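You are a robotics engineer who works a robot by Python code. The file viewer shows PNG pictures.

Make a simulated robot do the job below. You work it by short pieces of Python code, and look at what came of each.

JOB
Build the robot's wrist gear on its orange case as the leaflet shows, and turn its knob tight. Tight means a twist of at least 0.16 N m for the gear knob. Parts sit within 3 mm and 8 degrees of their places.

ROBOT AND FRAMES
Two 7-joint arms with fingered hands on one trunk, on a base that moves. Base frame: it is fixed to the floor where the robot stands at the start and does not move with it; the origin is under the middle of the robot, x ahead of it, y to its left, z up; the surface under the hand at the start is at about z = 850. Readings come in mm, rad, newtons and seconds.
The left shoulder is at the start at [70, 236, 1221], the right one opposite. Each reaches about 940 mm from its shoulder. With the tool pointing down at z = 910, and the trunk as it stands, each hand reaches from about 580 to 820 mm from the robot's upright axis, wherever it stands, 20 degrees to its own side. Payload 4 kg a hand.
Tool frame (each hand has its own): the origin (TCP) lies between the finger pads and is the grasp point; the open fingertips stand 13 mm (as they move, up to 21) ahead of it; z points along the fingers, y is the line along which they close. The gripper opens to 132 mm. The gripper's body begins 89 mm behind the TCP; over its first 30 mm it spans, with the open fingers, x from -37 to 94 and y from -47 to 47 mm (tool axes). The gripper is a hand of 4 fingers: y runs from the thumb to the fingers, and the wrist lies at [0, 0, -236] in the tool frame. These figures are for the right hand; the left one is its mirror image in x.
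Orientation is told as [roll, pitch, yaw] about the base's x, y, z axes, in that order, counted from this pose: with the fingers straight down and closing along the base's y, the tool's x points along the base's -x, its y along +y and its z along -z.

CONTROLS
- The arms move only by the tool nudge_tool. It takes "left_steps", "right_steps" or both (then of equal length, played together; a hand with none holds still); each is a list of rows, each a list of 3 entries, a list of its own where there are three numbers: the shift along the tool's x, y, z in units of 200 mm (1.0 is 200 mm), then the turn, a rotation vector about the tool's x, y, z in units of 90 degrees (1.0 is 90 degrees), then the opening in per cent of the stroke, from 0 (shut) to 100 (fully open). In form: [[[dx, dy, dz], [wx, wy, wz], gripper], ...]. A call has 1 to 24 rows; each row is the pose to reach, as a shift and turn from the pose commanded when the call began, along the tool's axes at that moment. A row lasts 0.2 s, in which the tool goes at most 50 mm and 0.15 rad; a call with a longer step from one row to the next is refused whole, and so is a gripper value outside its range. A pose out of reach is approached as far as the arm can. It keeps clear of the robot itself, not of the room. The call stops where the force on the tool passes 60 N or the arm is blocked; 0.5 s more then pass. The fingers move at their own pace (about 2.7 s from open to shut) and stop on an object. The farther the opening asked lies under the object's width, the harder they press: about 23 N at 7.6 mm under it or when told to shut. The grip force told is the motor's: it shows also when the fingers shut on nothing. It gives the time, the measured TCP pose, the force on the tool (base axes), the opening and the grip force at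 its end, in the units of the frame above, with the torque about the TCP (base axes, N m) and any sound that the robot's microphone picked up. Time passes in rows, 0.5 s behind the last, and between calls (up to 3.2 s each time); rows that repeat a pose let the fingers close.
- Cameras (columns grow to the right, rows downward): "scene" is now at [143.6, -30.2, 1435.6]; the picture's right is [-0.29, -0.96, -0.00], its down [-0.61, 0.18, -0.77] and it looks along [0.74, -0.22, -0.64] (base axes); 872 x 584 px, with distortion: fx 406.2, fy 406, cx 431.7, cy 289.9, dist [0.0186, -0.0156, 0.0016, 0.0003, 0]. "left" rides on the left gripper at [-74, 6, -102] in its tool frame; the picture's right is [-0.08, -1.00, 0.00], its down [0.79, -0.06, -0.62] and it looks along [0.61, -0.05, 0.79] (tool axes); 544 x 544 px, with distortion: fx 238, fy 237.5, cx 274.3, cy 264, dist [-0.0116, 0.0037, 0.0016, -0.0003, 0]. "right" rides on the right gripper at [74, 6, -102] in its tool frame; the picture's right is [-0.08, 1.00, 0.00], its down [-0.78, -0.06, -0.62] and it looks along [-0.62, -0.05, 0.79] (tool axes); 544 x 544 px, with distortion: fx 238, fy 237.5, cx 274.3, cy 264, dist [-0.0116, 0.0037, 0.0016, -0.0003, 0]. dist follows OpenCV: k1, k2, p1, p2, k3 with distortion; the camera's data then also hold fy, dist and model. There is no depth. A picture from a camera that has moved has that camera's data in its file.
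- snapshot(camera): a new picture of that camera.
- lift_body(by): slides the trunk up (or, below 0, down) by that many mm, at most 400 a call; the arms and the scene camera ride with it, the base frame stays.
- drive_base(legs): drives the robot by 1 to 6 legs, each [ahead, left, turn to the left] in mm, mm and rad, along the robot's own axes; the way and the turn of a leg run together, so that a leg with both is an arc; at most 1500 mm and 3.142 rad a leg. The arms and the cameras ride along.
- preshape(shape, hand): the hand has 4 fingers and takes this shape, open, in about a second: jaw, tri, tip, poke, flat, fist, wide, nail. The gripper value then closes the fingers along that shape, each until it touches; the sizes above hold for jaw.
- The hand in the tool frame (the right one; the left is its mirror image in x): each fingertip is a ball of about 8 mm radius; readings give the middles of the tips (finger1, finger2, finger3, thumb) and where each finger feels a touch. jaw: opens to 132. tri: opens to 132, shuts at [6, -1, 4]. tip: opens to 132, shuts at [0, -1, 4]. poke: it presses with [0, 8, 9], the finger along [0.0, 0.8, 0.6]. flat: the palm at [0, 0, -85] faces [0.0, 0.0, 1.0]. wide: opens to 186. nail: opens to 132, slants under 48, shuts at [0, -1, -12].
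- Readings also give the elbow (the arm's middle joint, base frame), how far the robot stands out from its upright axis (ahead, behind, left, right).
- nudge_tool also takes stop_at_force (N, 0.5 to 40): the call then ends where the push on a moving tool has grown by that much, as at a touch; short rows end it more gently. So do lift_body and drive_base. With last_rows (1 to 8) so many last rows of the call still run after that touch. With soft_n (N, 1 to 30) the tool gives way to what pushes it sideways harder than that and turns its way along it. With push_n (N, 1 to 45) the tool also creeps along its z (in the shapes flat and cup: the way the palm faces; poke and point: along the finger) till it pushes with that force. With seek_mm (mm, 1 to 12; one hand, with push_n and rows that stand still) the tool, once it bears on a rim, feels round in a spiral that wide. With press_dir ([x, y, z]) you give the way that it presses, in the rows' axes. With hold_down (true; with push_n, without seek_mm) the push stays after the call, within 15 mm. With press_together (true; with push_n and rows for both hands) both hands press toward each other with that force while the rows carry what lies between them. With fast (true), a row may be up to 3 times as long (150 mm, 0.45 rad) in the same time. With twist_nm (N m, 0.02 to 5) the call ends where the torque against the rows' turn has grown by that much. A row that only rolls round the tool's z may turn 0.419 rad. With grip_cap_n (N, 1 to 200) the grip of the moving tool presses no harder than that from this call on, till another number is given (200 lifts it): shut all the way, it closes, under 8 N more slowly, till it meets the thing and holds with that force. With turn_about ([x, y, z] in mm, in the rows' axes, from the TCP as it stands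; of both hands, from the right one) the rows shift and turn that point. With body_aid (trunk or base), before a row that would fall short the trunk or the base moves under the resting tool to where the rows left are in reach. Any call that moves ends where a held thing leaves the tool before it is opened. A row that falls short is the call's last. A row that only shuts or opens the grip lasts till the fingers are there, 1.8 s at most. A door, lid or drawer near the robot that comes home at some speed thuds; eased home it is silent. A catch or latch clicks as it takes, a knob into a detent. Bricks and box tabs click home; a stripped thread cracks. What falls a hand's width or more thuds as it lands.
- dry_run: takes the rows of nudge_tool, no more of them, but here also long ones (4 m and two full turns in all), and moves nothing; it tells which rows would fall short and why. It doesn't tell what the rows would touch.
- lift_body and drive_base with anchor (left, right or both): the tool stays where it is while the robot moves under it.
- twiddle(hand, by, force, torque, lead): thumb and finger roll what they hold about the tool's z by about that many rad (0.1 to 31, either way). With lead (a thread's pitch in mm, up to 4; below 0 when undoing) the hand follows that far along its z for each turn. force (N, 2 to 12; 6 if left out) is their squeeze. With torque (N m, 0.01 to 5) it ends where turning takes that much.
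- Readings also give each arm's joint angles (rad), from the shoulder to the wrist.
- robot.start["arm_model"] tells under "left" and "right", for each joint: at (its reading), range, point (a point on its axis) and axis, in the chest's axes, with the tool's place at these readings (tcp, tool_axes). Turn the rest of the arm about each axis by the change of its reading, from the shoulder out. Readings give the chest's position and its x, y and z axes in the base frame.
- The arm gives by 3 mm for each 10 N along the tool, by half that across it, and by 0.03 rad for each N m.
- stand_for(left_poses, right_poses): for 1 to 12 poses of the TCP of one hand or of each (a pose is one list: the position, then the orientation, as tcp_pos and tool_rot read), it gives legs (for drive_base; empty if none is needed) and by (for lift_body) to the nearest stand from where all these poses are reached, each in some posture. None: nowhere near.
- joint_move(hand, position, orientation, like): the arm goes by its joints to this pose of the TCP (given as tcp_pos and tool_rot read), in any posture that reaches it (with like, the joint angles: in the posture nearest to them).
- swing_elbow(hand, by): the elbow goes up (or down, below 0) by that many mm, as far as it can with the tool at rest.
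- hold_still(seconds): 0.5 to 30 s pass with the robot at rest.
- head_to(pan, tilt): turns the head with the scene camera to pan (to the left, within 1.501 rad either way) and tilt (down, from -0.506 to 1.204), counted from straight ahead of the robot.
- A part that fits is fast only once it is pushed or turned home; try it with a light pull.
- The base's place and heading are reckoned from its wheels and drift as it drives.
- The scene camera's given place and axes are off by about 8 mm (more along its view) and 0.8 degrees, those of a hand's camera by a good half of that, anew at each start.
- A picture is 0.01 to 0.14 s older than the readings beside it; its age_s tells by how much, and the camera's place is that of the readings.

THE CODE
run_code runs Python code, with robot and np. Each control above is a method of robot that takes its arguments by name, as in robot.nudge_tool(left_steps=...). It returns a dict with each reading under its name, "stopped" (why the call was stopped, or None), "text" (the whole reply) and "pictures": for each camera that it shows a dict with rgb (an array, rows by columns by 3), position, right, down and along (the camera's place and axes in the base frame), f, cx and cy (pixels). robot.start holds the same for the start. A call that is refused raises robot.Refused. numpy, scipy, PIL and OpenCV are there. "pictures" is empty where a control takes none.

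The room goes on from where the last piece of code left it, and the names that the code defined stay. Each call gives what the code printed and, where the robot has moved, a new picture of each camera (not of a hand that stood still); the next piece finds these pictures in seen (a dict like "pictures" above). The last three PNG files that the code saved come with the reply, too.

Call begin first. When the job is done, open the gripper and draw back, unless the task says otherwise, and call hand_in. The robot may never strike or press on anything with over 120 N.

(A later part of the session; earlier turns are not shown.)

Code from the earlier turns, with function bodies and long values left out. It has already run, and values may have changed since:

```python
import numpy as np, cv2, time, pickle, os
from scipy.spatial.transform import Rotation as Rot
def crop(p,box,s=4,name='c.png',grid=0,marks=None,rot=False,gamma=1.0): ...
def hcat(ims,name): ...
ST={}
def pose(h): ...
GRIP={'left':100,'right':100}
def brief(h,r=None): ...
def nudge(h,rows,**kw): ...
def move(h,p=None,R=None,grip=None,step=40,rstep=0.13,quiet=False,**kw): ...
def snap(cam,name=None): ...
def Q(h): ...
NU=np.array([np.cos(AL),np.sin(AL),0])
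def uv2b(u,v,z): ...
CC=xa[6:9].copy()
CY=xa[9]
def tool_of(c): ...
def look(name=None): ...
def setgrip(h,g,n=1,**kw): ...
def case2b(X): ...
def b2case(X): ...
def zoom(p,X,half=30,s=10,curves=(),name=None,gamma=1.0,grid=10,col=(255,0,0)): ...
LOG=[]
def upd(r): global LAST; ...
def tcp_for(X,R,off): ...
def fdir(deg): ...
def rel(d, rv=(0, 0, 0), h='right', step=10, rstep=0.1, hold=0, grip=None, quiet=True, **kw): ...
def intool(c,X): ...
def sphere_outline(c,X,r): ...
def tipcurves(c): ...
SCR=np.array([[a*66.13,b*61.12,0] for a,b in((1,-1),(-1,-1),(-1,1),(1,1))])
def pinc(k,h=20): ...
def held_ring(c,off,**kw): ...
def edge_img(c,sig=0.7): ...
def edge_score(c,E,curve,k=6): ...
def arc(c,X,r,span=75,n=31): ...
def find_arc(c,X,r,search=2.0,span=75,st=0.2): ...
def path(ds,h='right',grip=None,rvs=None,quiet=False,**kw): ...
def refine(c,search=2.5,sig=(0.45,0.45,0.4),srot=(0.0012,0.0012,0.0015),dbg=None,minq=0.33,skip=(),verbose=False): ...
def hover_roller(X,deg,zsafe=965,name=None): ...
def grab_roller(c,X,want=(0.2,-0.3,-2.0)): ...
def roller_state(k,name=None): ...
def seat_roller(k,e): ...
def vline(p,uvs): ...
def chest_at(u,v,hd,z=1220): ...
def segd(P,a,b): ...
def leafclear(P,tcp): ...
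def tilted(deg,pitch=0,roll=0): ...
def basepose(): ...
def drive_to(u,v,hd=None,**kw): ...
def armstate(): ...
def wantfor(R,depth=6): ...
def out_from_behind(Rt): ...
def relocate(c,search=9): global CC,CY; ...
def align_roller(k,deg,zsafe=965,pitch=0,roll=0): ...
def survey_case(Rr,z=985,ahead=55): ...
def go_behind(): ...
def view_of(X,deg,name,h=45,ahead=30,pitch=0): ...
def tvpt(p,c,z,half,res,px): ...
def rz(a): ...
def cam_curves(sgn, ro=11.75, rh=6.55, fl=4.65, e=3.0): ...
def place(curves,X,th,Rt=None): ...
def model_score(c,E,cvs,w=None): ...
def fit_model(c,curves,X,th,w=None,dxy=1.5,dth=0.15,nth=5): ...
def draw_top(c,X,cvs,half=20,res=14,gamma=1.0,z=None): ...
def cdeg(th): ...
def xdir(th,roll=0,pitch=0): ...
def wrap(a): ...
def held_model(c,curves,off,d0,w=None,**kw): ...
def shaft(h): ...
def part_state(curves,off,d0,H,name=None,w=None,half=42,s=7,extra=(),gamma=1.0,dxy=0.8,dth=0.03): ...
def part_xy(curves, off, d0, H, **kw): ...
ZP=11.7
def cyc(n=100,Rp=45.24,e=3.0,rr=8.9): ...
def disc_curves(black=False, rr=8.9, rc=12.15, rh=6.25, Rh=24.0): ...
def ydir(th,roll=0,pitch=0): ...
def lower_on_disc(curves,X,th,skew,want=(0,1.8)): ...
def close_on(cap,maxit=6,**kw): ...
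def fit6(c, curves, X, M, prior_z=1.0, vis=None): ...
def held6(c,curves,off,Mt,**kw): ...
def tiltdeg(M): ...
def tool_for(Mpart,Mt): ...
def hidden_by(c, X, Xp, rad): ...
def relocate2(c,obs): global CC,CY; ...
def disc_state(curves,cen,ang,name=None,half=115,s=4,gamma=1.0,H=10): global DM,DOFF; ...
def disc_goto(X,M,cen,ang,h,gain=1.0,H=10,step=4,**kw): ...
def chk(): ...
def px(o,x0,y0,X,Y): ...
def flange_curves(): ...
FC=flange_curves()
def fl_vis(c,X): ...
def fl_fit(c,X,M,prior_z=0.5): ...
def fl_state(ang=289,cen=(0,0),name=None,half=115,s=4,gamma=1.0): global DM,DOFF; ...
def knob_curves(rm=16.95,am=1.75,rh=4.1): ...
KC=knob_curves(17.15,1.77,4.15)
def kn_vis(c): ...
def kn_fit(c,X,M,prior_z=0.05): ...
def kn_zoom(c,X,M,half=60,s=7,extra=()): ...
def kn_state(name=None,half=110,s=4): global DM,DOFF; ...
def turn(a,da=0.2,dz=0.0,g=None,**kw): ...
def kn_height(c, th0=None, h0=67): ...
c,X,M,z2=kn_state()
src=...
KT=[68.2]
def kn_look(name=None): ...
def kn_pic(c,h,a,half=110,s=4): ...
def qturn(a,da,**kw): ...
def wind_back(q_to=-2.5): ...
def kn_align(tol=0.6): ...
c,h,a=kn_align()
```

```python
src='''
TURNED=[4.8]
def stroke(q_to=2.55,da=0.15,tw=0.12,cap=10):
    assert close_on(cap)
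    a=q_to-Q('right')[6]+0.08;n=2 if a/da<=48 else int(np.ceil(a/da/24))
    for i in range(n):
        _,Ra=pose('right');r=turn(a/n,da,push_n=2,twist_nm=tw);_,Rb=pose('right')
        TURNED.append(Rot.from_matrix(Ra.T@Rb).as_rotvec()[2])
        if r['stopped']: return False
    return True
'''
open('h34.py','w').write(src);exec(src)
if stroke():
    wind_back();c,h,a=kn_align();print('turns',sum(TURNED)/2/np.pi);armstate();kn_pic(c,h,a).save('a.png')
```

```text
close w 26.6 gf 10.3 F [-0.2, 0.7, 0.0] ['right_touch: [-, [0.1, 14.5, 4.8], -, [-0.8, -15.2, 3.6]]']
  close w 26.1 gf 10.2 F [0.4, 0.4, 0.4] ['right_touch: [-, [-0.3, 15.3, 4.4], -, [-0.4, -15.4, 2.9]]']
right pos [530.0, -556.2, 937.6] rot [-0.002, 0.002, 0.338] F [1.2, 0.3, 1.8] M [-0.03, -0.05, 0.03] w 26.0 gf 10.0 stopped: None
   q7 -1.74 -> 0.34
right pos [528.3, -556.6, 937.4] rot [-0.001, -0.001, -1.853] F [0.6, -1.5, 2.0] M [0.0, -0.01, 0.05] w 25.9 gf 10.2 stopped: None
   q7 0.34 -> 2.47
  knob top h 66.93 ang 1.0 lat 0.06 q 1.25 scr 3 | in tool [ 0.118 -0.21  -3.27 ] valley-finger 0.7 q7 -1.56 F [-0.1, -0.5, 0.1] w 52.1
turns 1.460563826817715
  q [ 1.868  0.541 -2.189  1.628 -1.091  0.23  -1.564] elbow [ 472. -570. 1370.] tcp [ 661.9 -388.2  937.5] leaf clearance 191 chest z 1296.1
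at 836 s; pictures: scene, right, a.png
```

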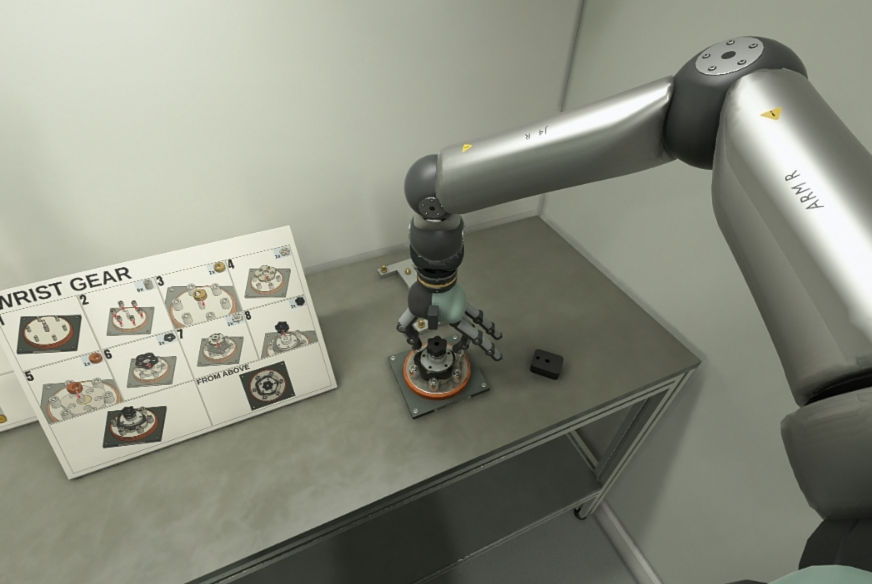

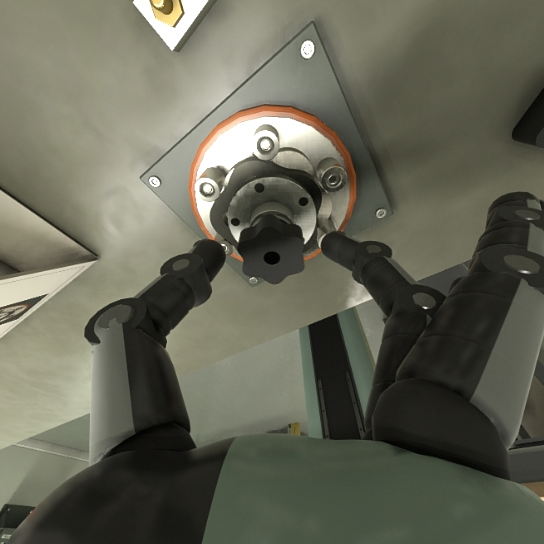

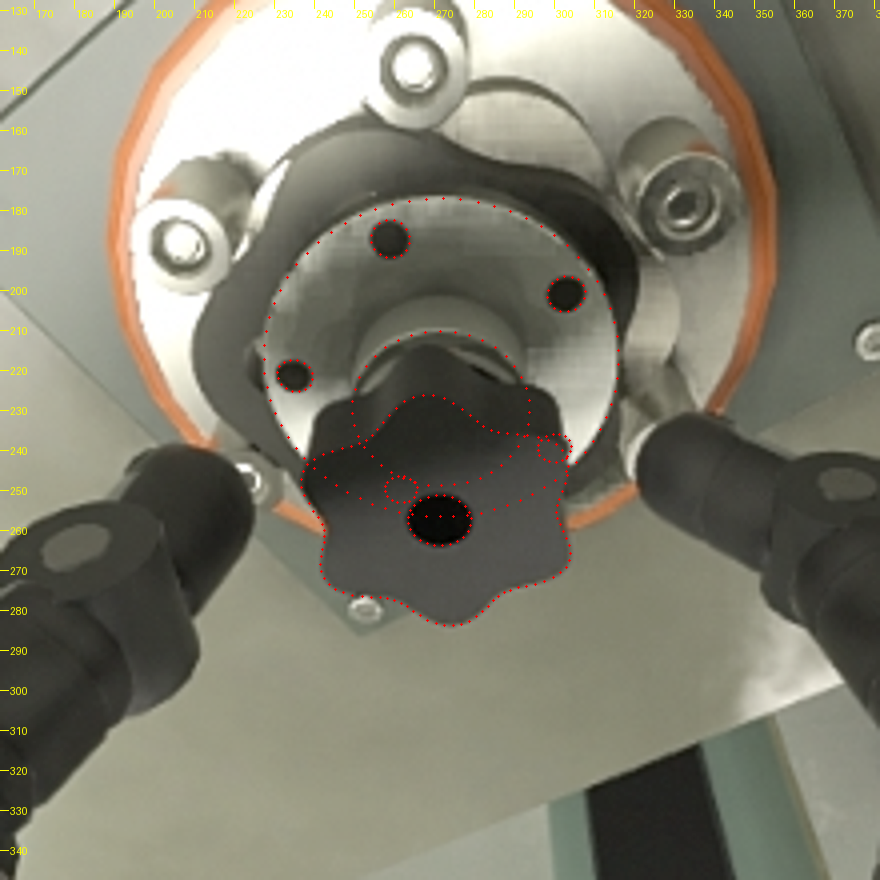

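```python
for i in range(3):
    if not stroke(q_to=2.6): break
    wind_back(-2.75);c,h,a=kn_align();print('turns %.2f'%(sum(TURNED)/2/np.pi));armstate()
c,h,a,o,sk,q=kn_look();kn_pic(c,h,a).save('a.png')
```

```text
close w 26.2 gf 10.1 F [0.7, 0.2, -0.2] ['right_touch: [-, [-1.9, 15.5, 5.0], -, [1.0, -14.6, 3.9]]']
  close w 25.8 gf 9.7 F [-0.3, -0.1, 0.5] ['right_touch: [-, [-0.9, 15.5, 4.2], -, [0.2, -14.0, 3.2]]']
right pos [529.4, -557.0, 936.7] rot [0.001, -0.001, 0.219] F [3.9, -0.7, 3.8] M [-0.06, -0.04, 0.04] w 25.5 gf 9.7 stopped: None
   q7 -1.56 -> 0.46
right pos [528.9, -557.5, 936.4] rot [-0.002, 0.003, -1.896] F [1.7, -1.3, 0.6] M [-0.02, 0.02, 0.01] w 25.4 gf 9.6 stopped: None
   q7 0.46 -> 2.52
  knob top h 65.99 ang 58.2 lat 0.19 q 1.22 scr 3 | in tool [ 0.175  0.009 -3.582] valley-finger 0.5 q7 -2.55 F [0.4, 0.1, 0.3] w 52.6
  knob top h 65.95 ang 58.5 lat 0.29 q 1.22 scr 4 | in tool [ 0.133 -0.374 -2.038] valley-finger 0.5 q7 -2.56 F [0.0, -0.4, 0.0] w 52.6
turns 2.14
  q [ 1.88   0.536 -2.21   1.634 -1.072  0.237 -2.562] elbow [ 470. -568. 1375.] tcp [ 663.9 -387.7  936.7] leaf clearance 190 chest z 1297.3
  close w 26.7 gf 9.9 F [0.0, -0.2, -0.2] ['right_touch: [-, [-0.7, 15.8, 5.3], -, [0.4, -14.7, 3.0]]']
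  close w 26.7 gf 10.1 F [0.5, 1.2, 0.5] ['right_touch: [-, [-0.7, 16.4, 4.3], -, [0.0, -14.3, 3.0]]']
right pos [529.9, -556.9, 935.7] rot [0.002, 0.002, 0.725] F [0.6, -0.6, 1.0] M [0.01, -0.03, 0.08] w 26.9 gf 10.0 stopped: None
   q7 -2.56 -> -0.06
right pos [530.2, -557.7, 935.6] rot [-0.001, 0.002, -1.896] F [1.5, 0.5, 2.4] M [0.01, -0.02, 0.07] w 27.0 gf 9.3 stopped: None
   q7 -0.06 -> 2.52
  knob top h 64.92 ang 58.7 lat 0.16 q 1.26 scr 3 | in tool [ 0.888  0.964 -3.882] valley-finger 0.7 q7 -2.56 F [-0.9, 0.4, 0.2] w 53.5
  knob top h 65.01 ang 58.3 lat 0.28 q 1.24 scr 3 | in tool [-0.613 -0.16  -2.612] valley-finger -0.1 q7 -2.57 F [0.1, -0.1, 0.5] w 53.5
  knob top h 65.15 ang 58.2 lat 0.28 q 1.26 scr 4 | in tool [ 0.36  -0.744 -2.372] valley-finger -0.2 q7 -2.57 F [0.9, -0.3, 0.2] w 53.5
turns 2.97
  q [ 1.869  0.527 -2.22   1.625 -1.061  0.232 -2.567] elbow [ 473. -567. 1378.] tcp [ 662.5 -389.   936.7] leaf clearance 190 chest z 1302.7
  close w 26.6 gf 9.0 F [-0.4, 0.6, 0.8] ['right_touch: [-, [0.0, 15.6, 5.6], -, [-0.4, -15.8, 2.9]]']
  close w 26.6 gf 10.1 F [-0.4, 1.3, 0.4] ['right_touch: [-, [0.0, 14.5, 5.5], -, [-0.1, -16.2, 3.7]]']
right pos [530.3, -556.7, 935.8] rot [0.003, -0.005, 0.728] F [2.7, 2.5, 1.9] M [0.04, -0.02, 0.06] w 25.9 gf 10.0 stopped: None
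   q7 -2.57 -> -0.07
right pos [529.1, -557.3, 934.8] rot [-0.004, 0.002, -1.892] F [0.7, -0.8, 2.2] M [-0.01, -0.03, 0.04] w 25.8 gf 10.6 stopped: None
   q7 -0.07 -> 2.51
  knob top h 64.20 ang 58.7 lat 0.32 q 1.23 scr 4 | in tool [ 0.223 -0.61  -3.547] valley-finger 1.0 q7 -2.56 F [-0.4, 0.9, 0.1] w 51.6
  knob top h 63.95 ang 57.7 lat -0.03 q 1.18 scr 3 | in tool [-0.447  0.334 -2.078] valley-finger -0.9 q7 -2.57 F [-0.5, -0.2, 0.8] w 51.6
turns 3.81
  q [ 1.868  0.529 -2.222  1.625 -1.054  0.232 -2.571] elbow [ 476. -567. 1373.] tcp [ 663.7 -386.7  935.6] leaf clearance 189 chest z 1302.9
  knob top h 63.94 ang 57.7 lat 0.03 q 1.22 scr 4 | in tool [-0.449  0.271 -2.08 ] valley-finger -0.9 q7 -2.57 F [-0.5, -0.2, 0.8] w 51.6
at 893 s; pictures: scene, right, a.png
```

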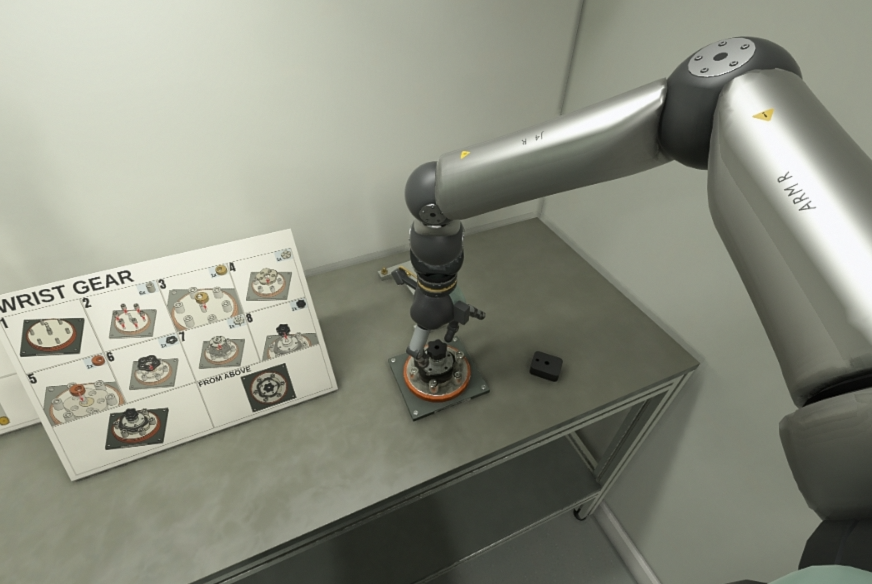

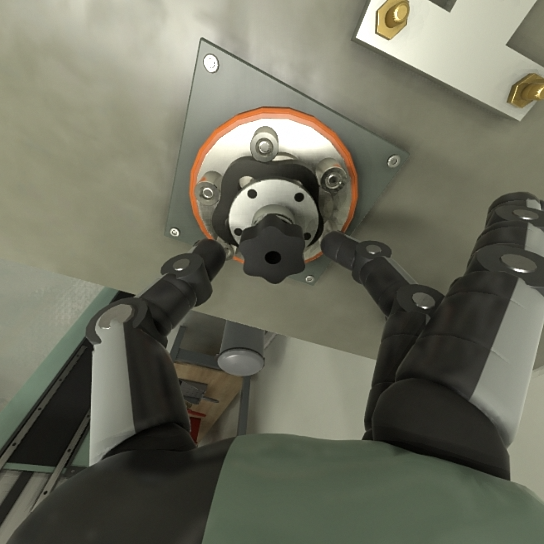

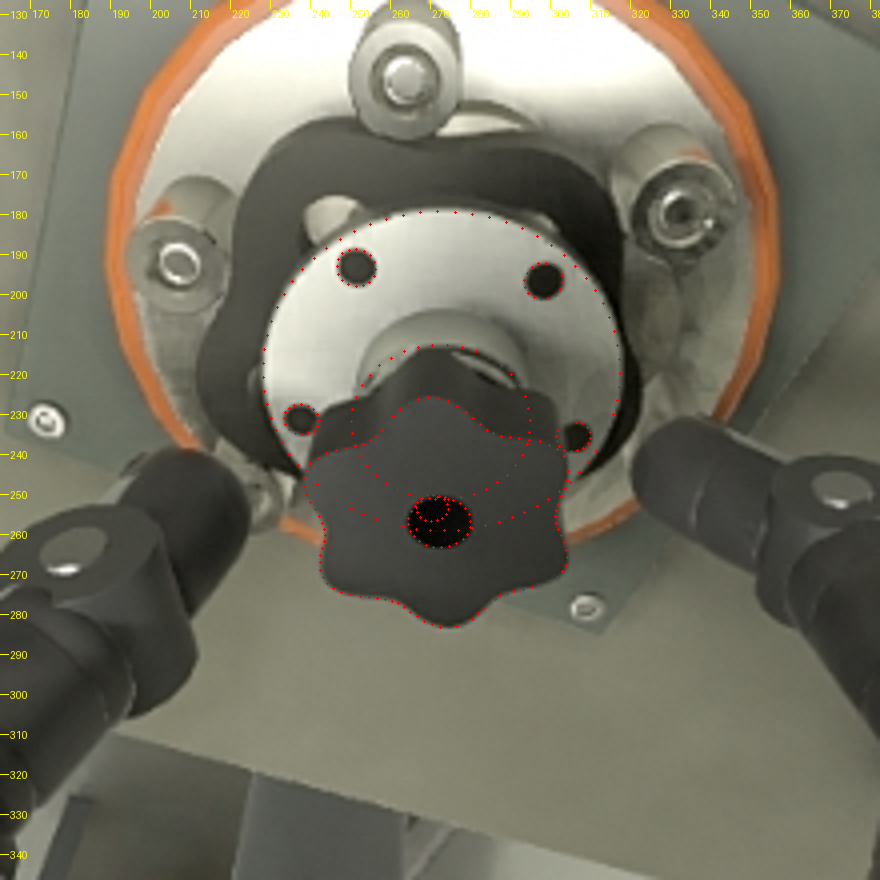

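```python
for i in range(2):
    if not stroke(q_to=2.6,da=0.11 if i==0 else 0.075): break
    wind_back(-2.75);c,h,a=kn_align();print('turns %.2f'%(sum(TURNED)/2/np.pi));armstate()
c,h,a,o,sk,q=kn_look();kn_pic(c,h,a).save('a.png')
```

```text
close w 25.6 gf 10.3 F [-0.3, 0.6, 0.8] ['right_touch: [-, [0.2, 16.0, 4.9], -, [0.8, -15.9, 3.0]]']
  close w 25.6 gf 10.0 F [-0.8, -0.5, -0.4] ['right_touch: [-, [0.1, 16.5, 4.6], -, [0.1, -15.2, 2.0]]']
   >> stopped in row 11 (right hand): the torque grew by the amount asked; the commanded pose is now the measured one
right pos [529.6, -556.4, 934.8] rot [0.0, -0.001, 2.308] F [0.8, 0.7, -0.3] M [-0.01, 0.02, -0.02] w 25.4 gf 10.2 stopped: stopped in row 11 (right hand): the torque grew by the amount asked; the commanded pose is now the measured one
   q7 -2.57 -> -1.58
  knob top h 63.80 ang 58.4 lat 0.06 q 1.14 scr 3 | in tool [-0.234  0.344 -2.912] valley-finger 0.1 q7 -1.58 F [0.8, 0.7, -0.3] w 25.4
at 899 s; pictures: scene, right, a.png
```

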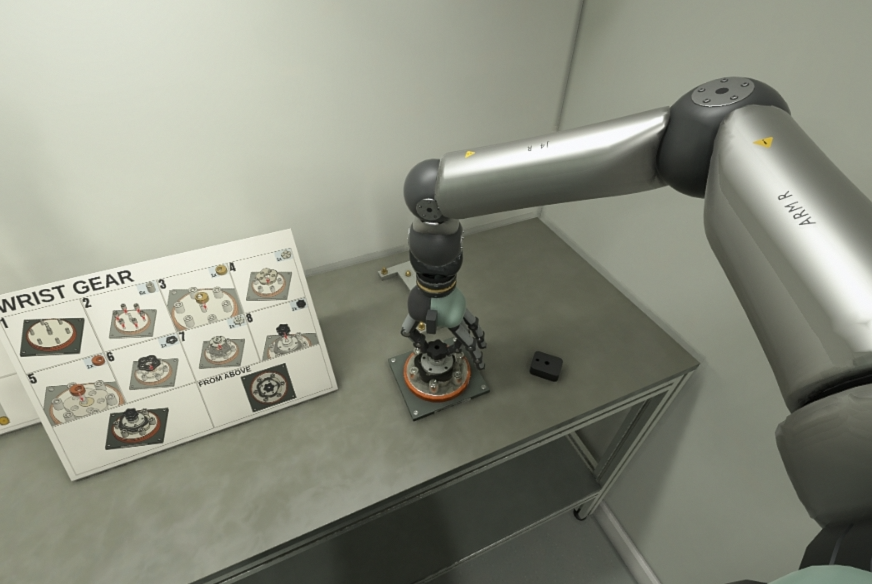

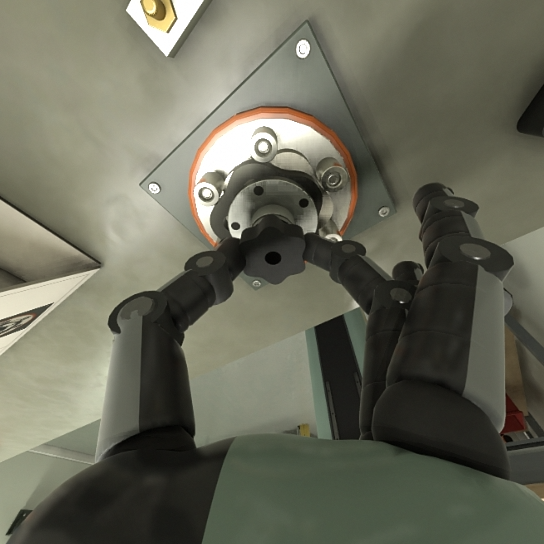

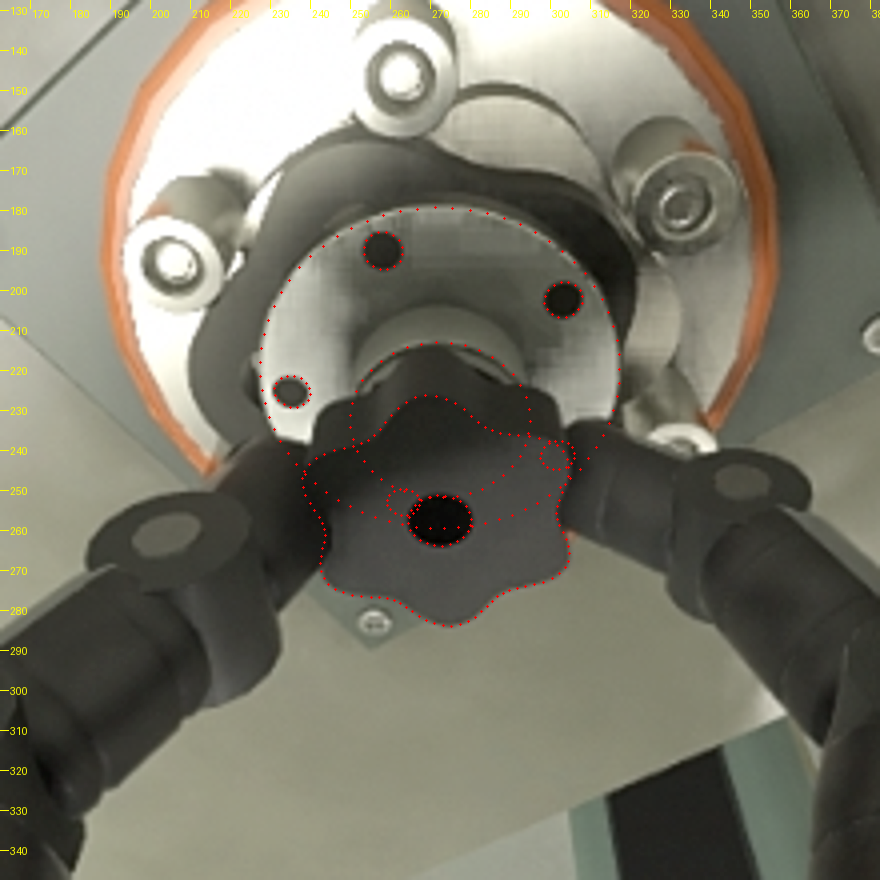

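```python
src='''
def mom(s=1.5):
    r=upd(robot.hold_still(seconds=s));return np.array(ST['right_contact_force']),np.array(ST[MK])
def yawd():
    _,R=pose('right');return cdeg(np.arctan2(R[1,1],R[0,1]))
'''
MK=[k for k in ST if k.startswith('right') and ('torque' in k or 'moment' in k)][0];print(MK)
open('h35.py','w').write(src);exec(src)
for i in range(3): print(mom(),yawd())
print(LAST['text'])
for i in range(5):
    qturn(0.04,0.02);F,Mz=mom();print(i,F,Mz,'%.1f'%yawd())
    if Mz[2]>0.13: break
c,h,a,o,sk,q=kn_look()
```

```text
right_moment
(array([1.7, 0.7, 0.9]), array([ 0.05, -0.02, -0.03])) -31.77462319179898
(array([0.6, 0.1, 0.3]), array([0.03, 0.  , 0.  ])) -31.77462319179898
(array([ 1.2, -0.4,  0.7]), array([-0.02,  0.  ,  0.  ])) -31.77462319179898
clock: 903.1
left_tcp_pos: [545.5, 7.3, 1270.5]
left_tool_rot: [-0.002, -0.004, -0.286]
left_contact_force: [-1.1, 0.4, 0.4]
left_mean force: [-0.2, 0.2, -0.02]
left_moment: [-0.02, -0.03, 0.01]
left_width: 131.7
left_gripper_force: 0.2
left_shape: jaw
left_fingertips: [[-23.3, 74.0, 4.8], [0.4, 73.3, 5.0], [22.7, 73.6, 5.2], [0.3, -76.3, 3.9]]
left_joint angles: [2.953, 0.749, -2.552, 1.97, -1.442, 0.84, -2.347]
left_elbow: [313.8, 199.4, 1560.6]
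right_tcp_pos: [529.5, -556.4, 934.9]
right_tool_rot: [0.0, -0.001, 2.308]
right_contact_force: [1.2, -0.4, 0.7]
right_mean force: [1.03, 0.46, 0.3]
right_moment: [-0.02, 0.0, 0.0]
right_width: 25.4
right_gripper_force: 10.0
right_shape: tip
right_fingertips: [[23.2, 77.8, 4.2], [0.2, 21.1, 4.6], [-23.2, 77.1, 4.1], [-0.5, -22.1, 3.5]]
right_touch: [-, [0.4, 15.8, 5.0], -, [0.2, -15.1, 3.4]]
right_joint angles: [1.759, 0.576, -2.04, 1.595, -1.199, 0.148, -1.58]
right_elbow: [293.9, -685.5, 1346.5]
trunk travel left (down, up): [-782.0, 158.0]
robot x, y, heading: [51.1, -195.8, -0.281]
stands out: [653.0, 288.0, 544.0, 483.0]
chest position: [51.2, -197.6, 1302.9]
chest axes: [[0.9601, -0.2798, -0.0034], [0.2798, 0.9601, -0.0005], [0.0034, -0.0005, 1.0]]
head pan, tilt: [-0.4, 0.75]
0 [0.6 0.7 0.4] [0.01 0.   0.08] -33.8
1 [ 0.6 -0.3  0.4] [ 0.02 -0.02  0.2 ] -36.0
  knob top h 63.67 ang 57.6 lat 0.12 q 1.14 scr 3 | in tool [-0.092  0.352 -2.661] valley-finger 3.6 q7 -1.51 F [0.6, -0.3, 0.4] w 25.3
at 907 s; pictures: scene, right
```

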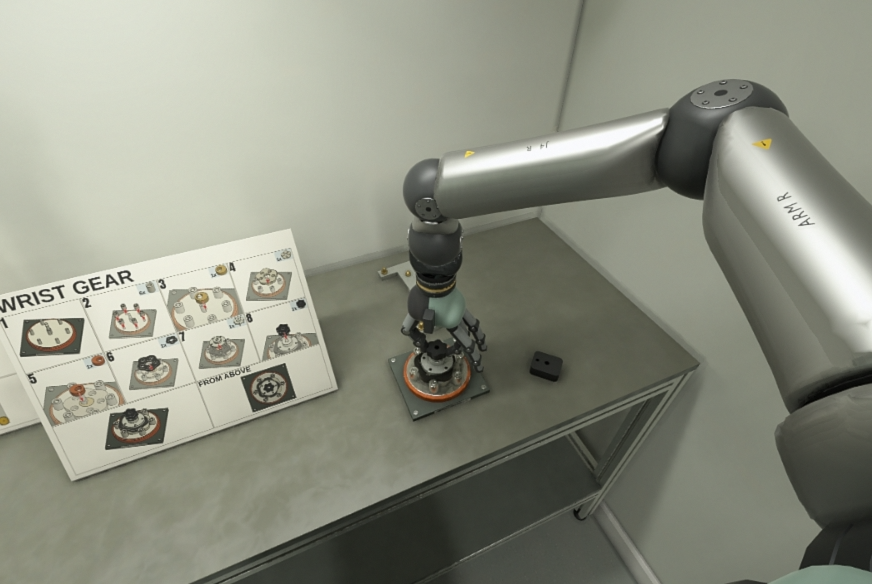

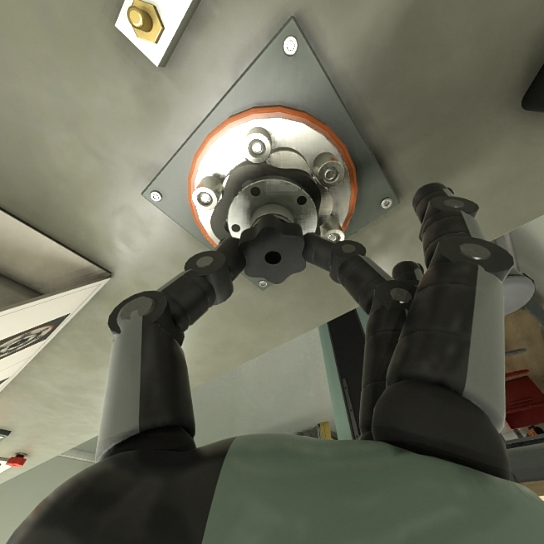

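```python
src='''
def mz(n=10):
    v=[]
    for i in range(n):
        upd(robot.hold_still(seconds=0.5));v.append(ST[MK][2])
    v=np.array(v);print('  Mz mean %.3f +- %.3f'%(v.mean(),v.std(ddof=1)/np.sqrt(n)),v,'F',ST['right_mean force'],'yaw %.1f'%yawd(),'w',ST['right_width']);return v.mean()
def kang(n=3):
    A=[]
    for i in range(n):
        c0=look();skip=[k for k in range(4) if hidden_by(c0,case2b(SCR[k]),shaft(KT[-1]),20)]
        c=refine(c0,skip=skip);h,a,lat,q=kn_height(c,h0=KT[-1]);A.append((h,(a+30)%60-30,lat,q))
    print('  knob h,ang,lat,q',np.mean(A,0),'sd',np.std(A,0)[:2]);return c,np.mean(A,0)
'''
open('h36.py','w').write(src);exec(src)
m=mz();c,A=kang()
```

```text
Mz mean 0.201 +- 0.008 [0.19 0.23 0.17 0.18 0.18 0.22 0.24 0.19 0.18 0.23] F [0.86, 0.21, 0.14] yaw -36.0 w 25.3
  knob h,ang,lat,q [63.684 -2.378  0.111  1.123] sd [0.001 0.009]
at 912 s; pictures: scene
```

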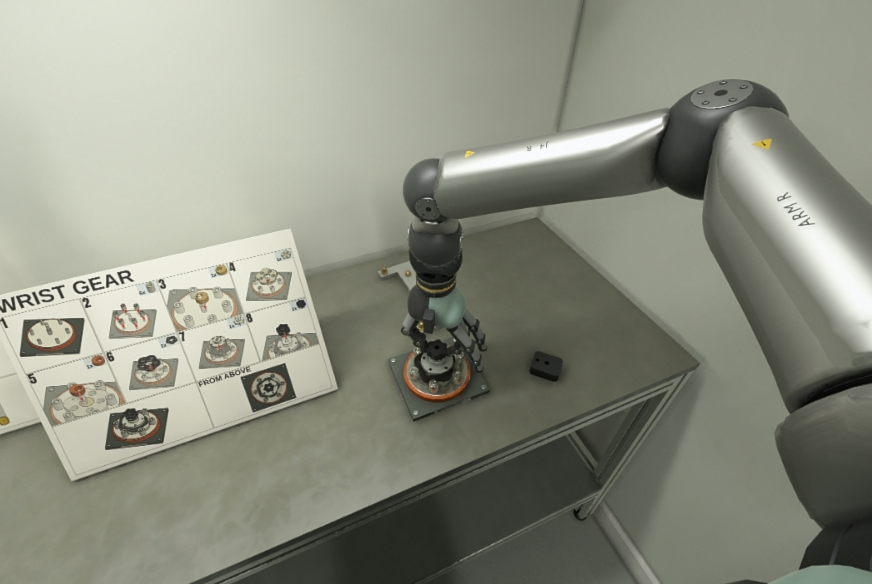

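```python
for i in range(5):
    qturn(0.018,0.009);m=mz(6);c,A=kang(1)
    if m>0.255: break
kn_pic(c,A[0],A[1]).save('a.png')
```

```text
Mz mean 0.213 +- 0.009 [0.21 0.2  0.22 0.18 0.24 0.23] F [0.34, 0.51, -0.14] yaw -37.1 w 25.3
  knob h,ang,lat,q [63.545 -3.089 -0.005  1.169] sd [0. 0.]
  Mz mean 0.232 +- 0.008 [0.22 0.22 0.25 0.21 0.23 0.26] F [-1.44, 1.76, 0.12] yaw -38.1 w 25.3
  knob h,ang,lat,q [63.668 -4.361 -0.056  1.166] sd [0. 0.]
  Mz mean 0.235 +- 0.008 [0.22 0.25 0.21 0.25 0.26 0.22] F [0.71, 0.37, 1.35] yaw -39.2 w 25.3
  knob h,ang,lat,q [63.732 -4.791 -0.044  1.187] sd [0. 0.]
  Mz mean 0.242 +- 0.016 [0.27 0.21 0.22 0.22 0.31 0.22] F [-1.73, 1.83, 0.17] yaw -40.1 w 25.2
  knob h,ang,lat,q [63.545 -5.655 -0.06   1.189] sd [0. 0.]
  Mz mean 0.258 +- 0.010 [0.26 0.25 0.27 0.3  0.24 0.23] F [0.19, 0.66, 0.13] yaw -41.1 w 25.2
  knob h,ang,lat,q [63.574 -6.623 -0.096  1.178] sd [0. 0.]
at 930 s; pictures: scene, right, a.png
```

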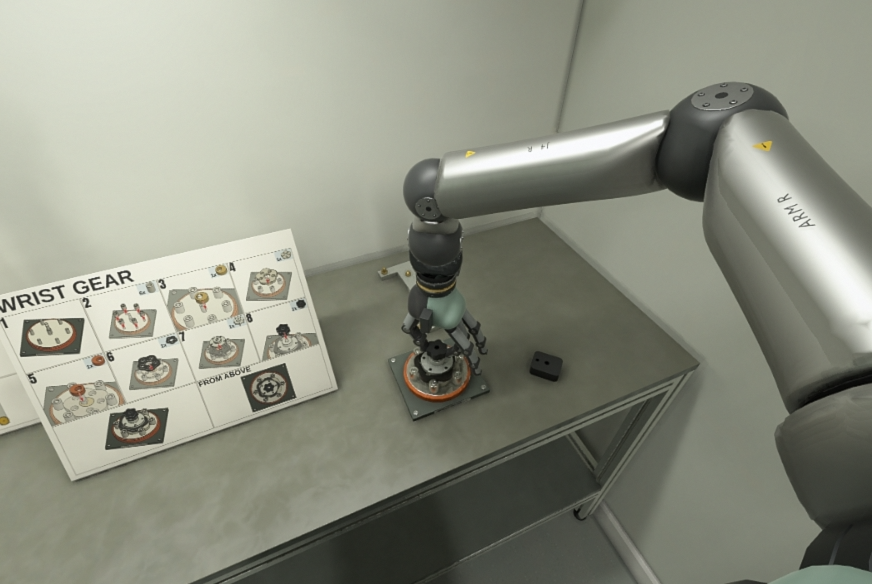

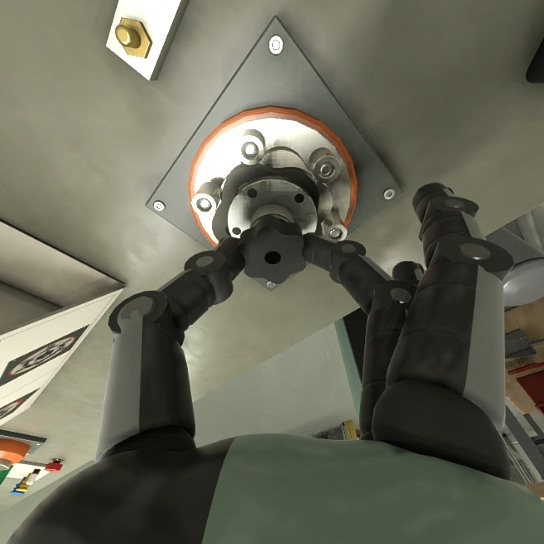

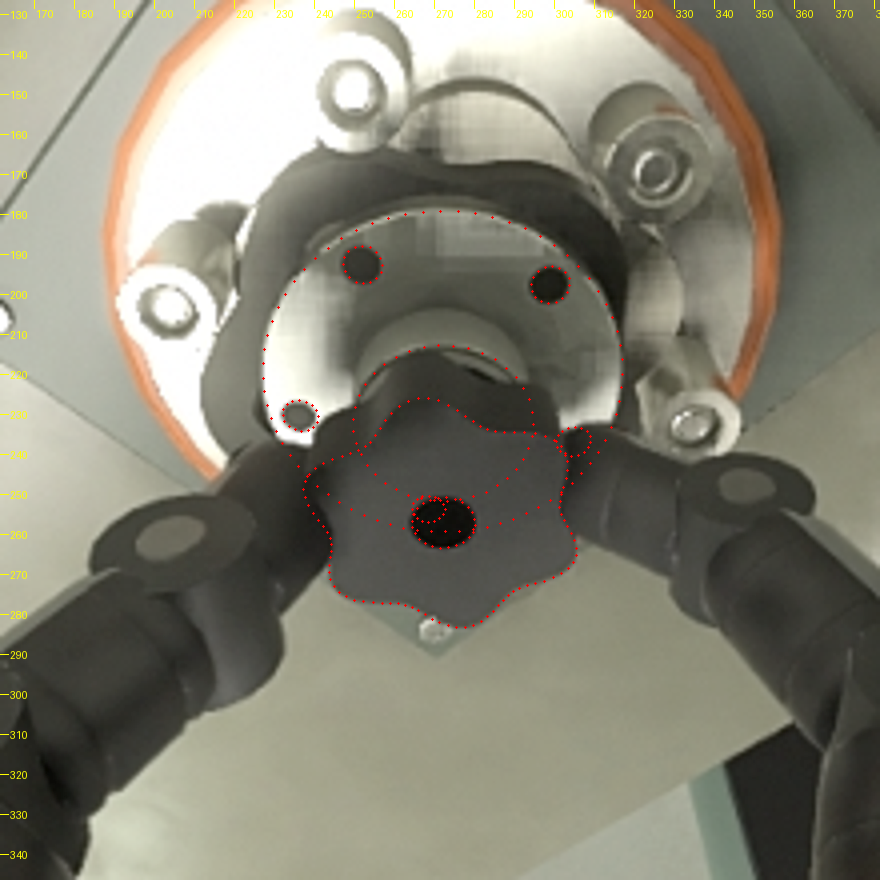

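```python
setgrip('right',42,6);print(ST['right_width'])
m0=mz(8);c,A=kang(1)
rel([0,0,40],step=8)
setgrip('right',75,2)
c,A=kang(1);armstate()
```

```text
54.5
  Mz mean -0.006 +- 0.004 [-0.01 -0.01  0.   -0.02 -0.02  0.    0.01  0.  ] F [0.02, -0.08, -0.25] yaw -41.5 w 54.5
  knob h,ang,lat,q [63.549 -5.572 -0.08   1.227] sd [0. 0.]
  knob h,ang,lat,q [63.505 -6.567 -0.042  1.393] sd [0. 0.]
  q [ 1.819  0.59  -2.004  1.62  -1.271  0.192 -1.407] elbow [ 468. -581. 1366.] tcp [ 662.6 -387.3  974.7] leaf clearance 200 chest z 1304.5
at 940 s; pictures: scene, right
```

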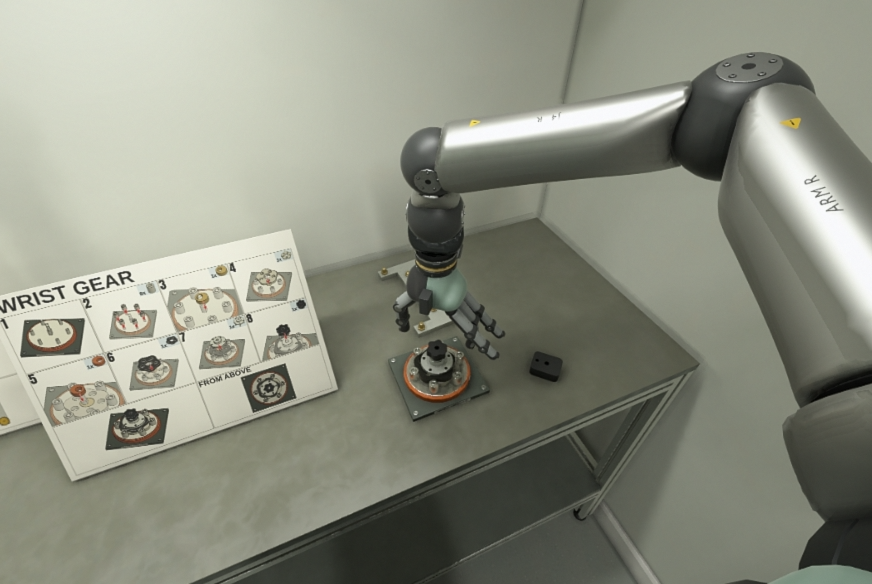

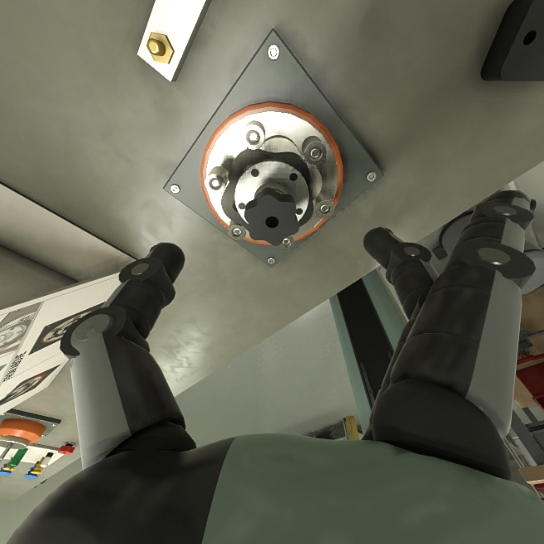

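```python
move('right',np.r_[CC[:2],985],fdir(260),rstep=0.13,quiet=True)
move('right',np.r_[CC[:2],985],fdir(185),rstep=0.13,quiet=True)
ca=refine(view_of(shaft(63),180,'e_top',h=45,ahead=68))
move('right',np.r_[CC[:2],985]-NU*60,fdir(180),step=20,quiet=True)
cb=refine(view_of(shaft(40),180,'e_side',h=5,ahead=-95,pitch=18));armstate()
h,a,lat,q=kn_height(cb,h0=64);print('knob',h,a,lat,q)
for c in(ca,cb):
    X,M,r_,n_=fit6(c,[FC[0]]+FC[3:],shaft(27.1),rz(CY+np.radians(289.7)),prior_z=1)
    print(c['nscr'],'flange',b2case(X)-[0,0,ZP],cdeg(np.arctan2(M[1,0],M[0,0]))%72,tiltdeg(M),r_,n_)
hcat([zoom(ca,shaft(20),110,4,gamma=0.8),zoom(cb,shaft(30),55,8,gamma=0.7)],'a.png')
```

```text
q [ 1.759  0.805 -2.105  2.222 -1.098 -0.44   1.333] elbow [ 428. -643. 1331.] tcp [ 566.8 -386.9  915.9] leaf clearance 230 chest z 1298.5
knob 63.97137378489481 54.68973164592562 0.06227524027272947 1.571629506789276
2 flange [-0.016  0.461 26.325] 1.6676171792987873 [-0.471  0.196] 0.16441335111540636 139
3 flange [-0.021  0.796 27.536] 1.2578739974484563 [-0.774  0.713] 0.265442327444267 132
at 949 s; pictures: scene, right, a.png
```

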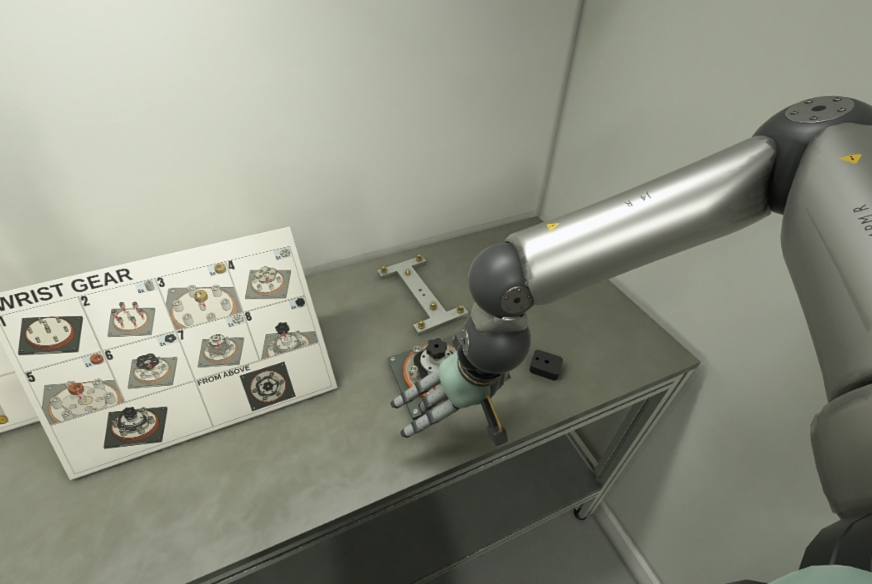

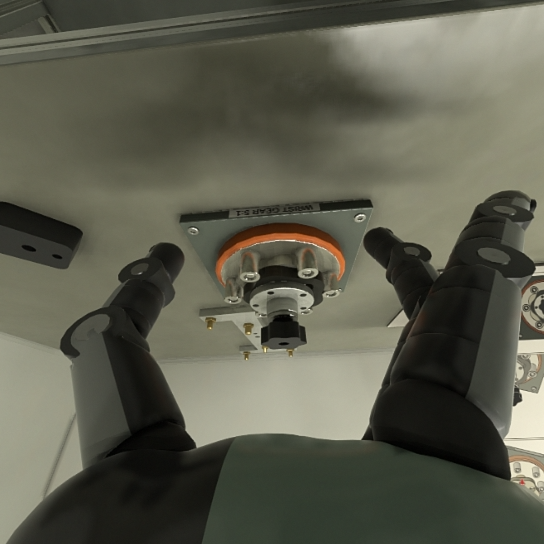

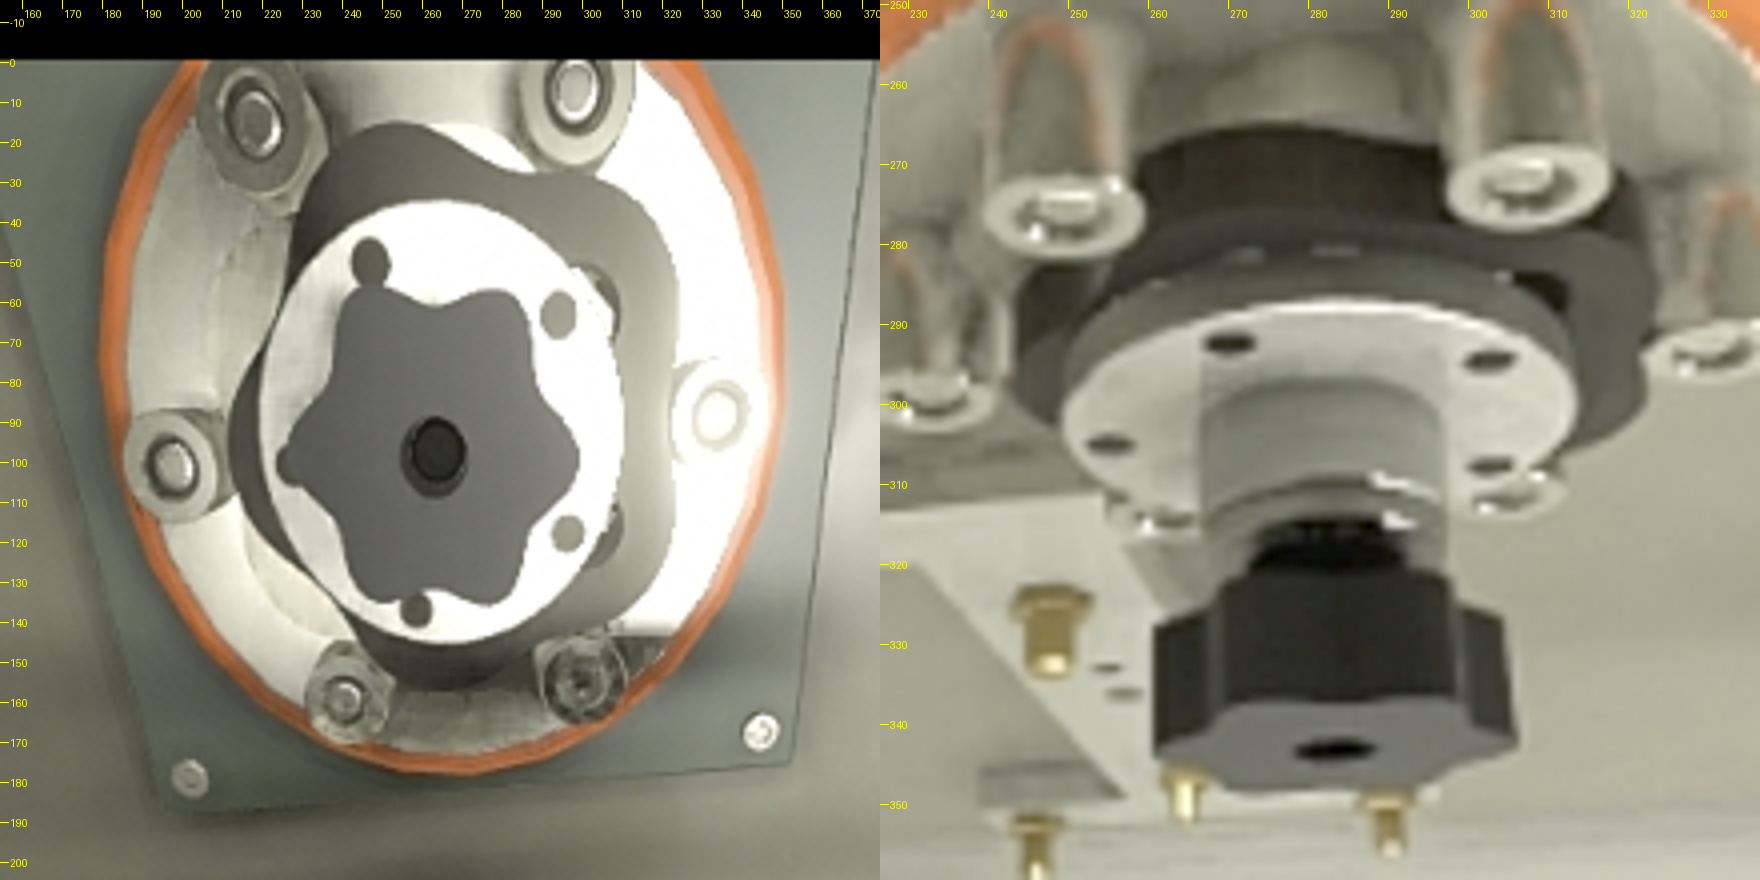

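```python
p0,_=pose('right')
move('right',p0+[0,0,70]-NU*15,None,step=20,quiet=True)
move('right',uv2b(540,-500,1080),fdir(190),step=25,quiet=True,grip=100)
setgrip('right',100,4);armstate();brief('right')
s=snap('scene');crop(s,(360,230,600,440),4,'a.png')
print([l for t in LOG[-400:] if t for l in t.split('\n') if any(w in l.lower() for w in('sound','crack','thud','click','heard'))])
```

```text
q [ 2.318  1.021 -2.208  2.117 -1.4    0.325  0.819] elbow [ 328. -698. 1425.] tcp [ 541.1 -501.6 1079.3] leaf clearance 385 chest z 1302.1
right pos [380.8, -632.0, 1079.3] rot [0.002, 0.002, -0.1] F [-0.2, 0.6, -0.1] M [0.0, 0.02, 0.02] w 131.2 gf 0.1 stopped: None
[]
at 953 s; pictures: scene, right, a.png
```

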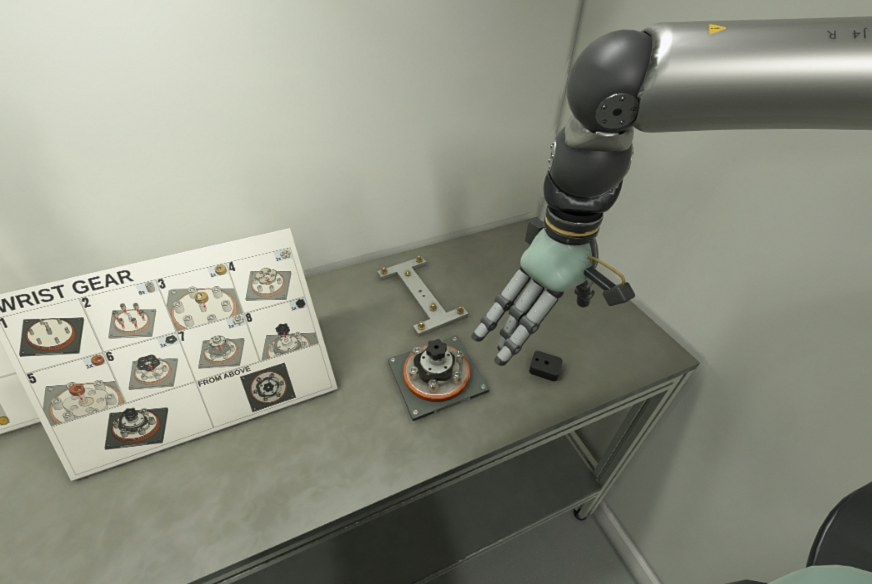

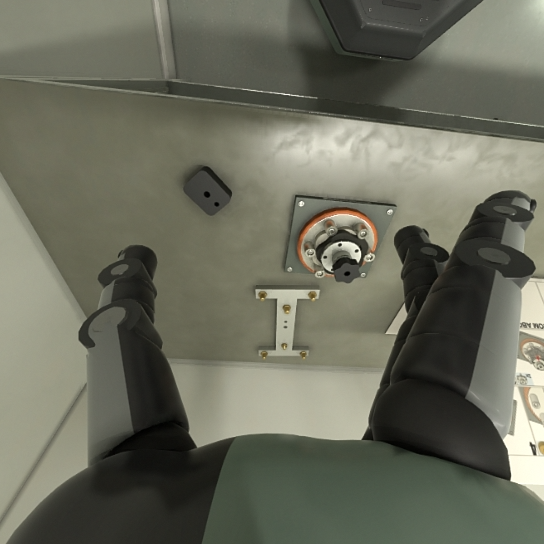

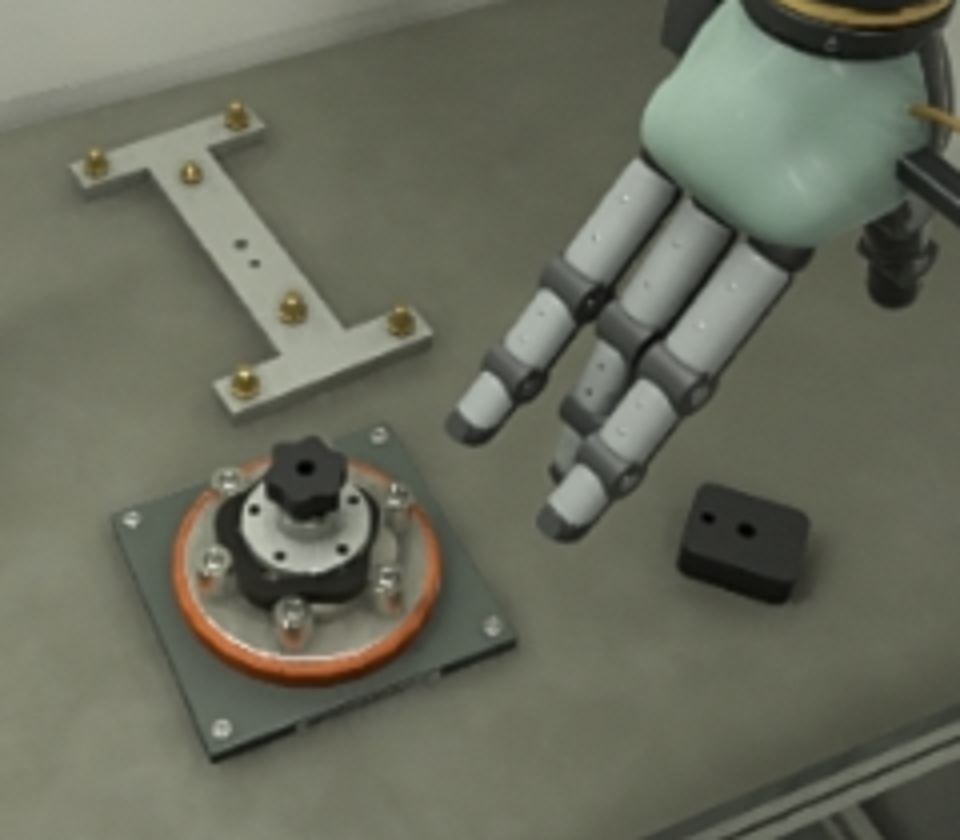

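Request:
hand_in()

```text
Handed in.
```

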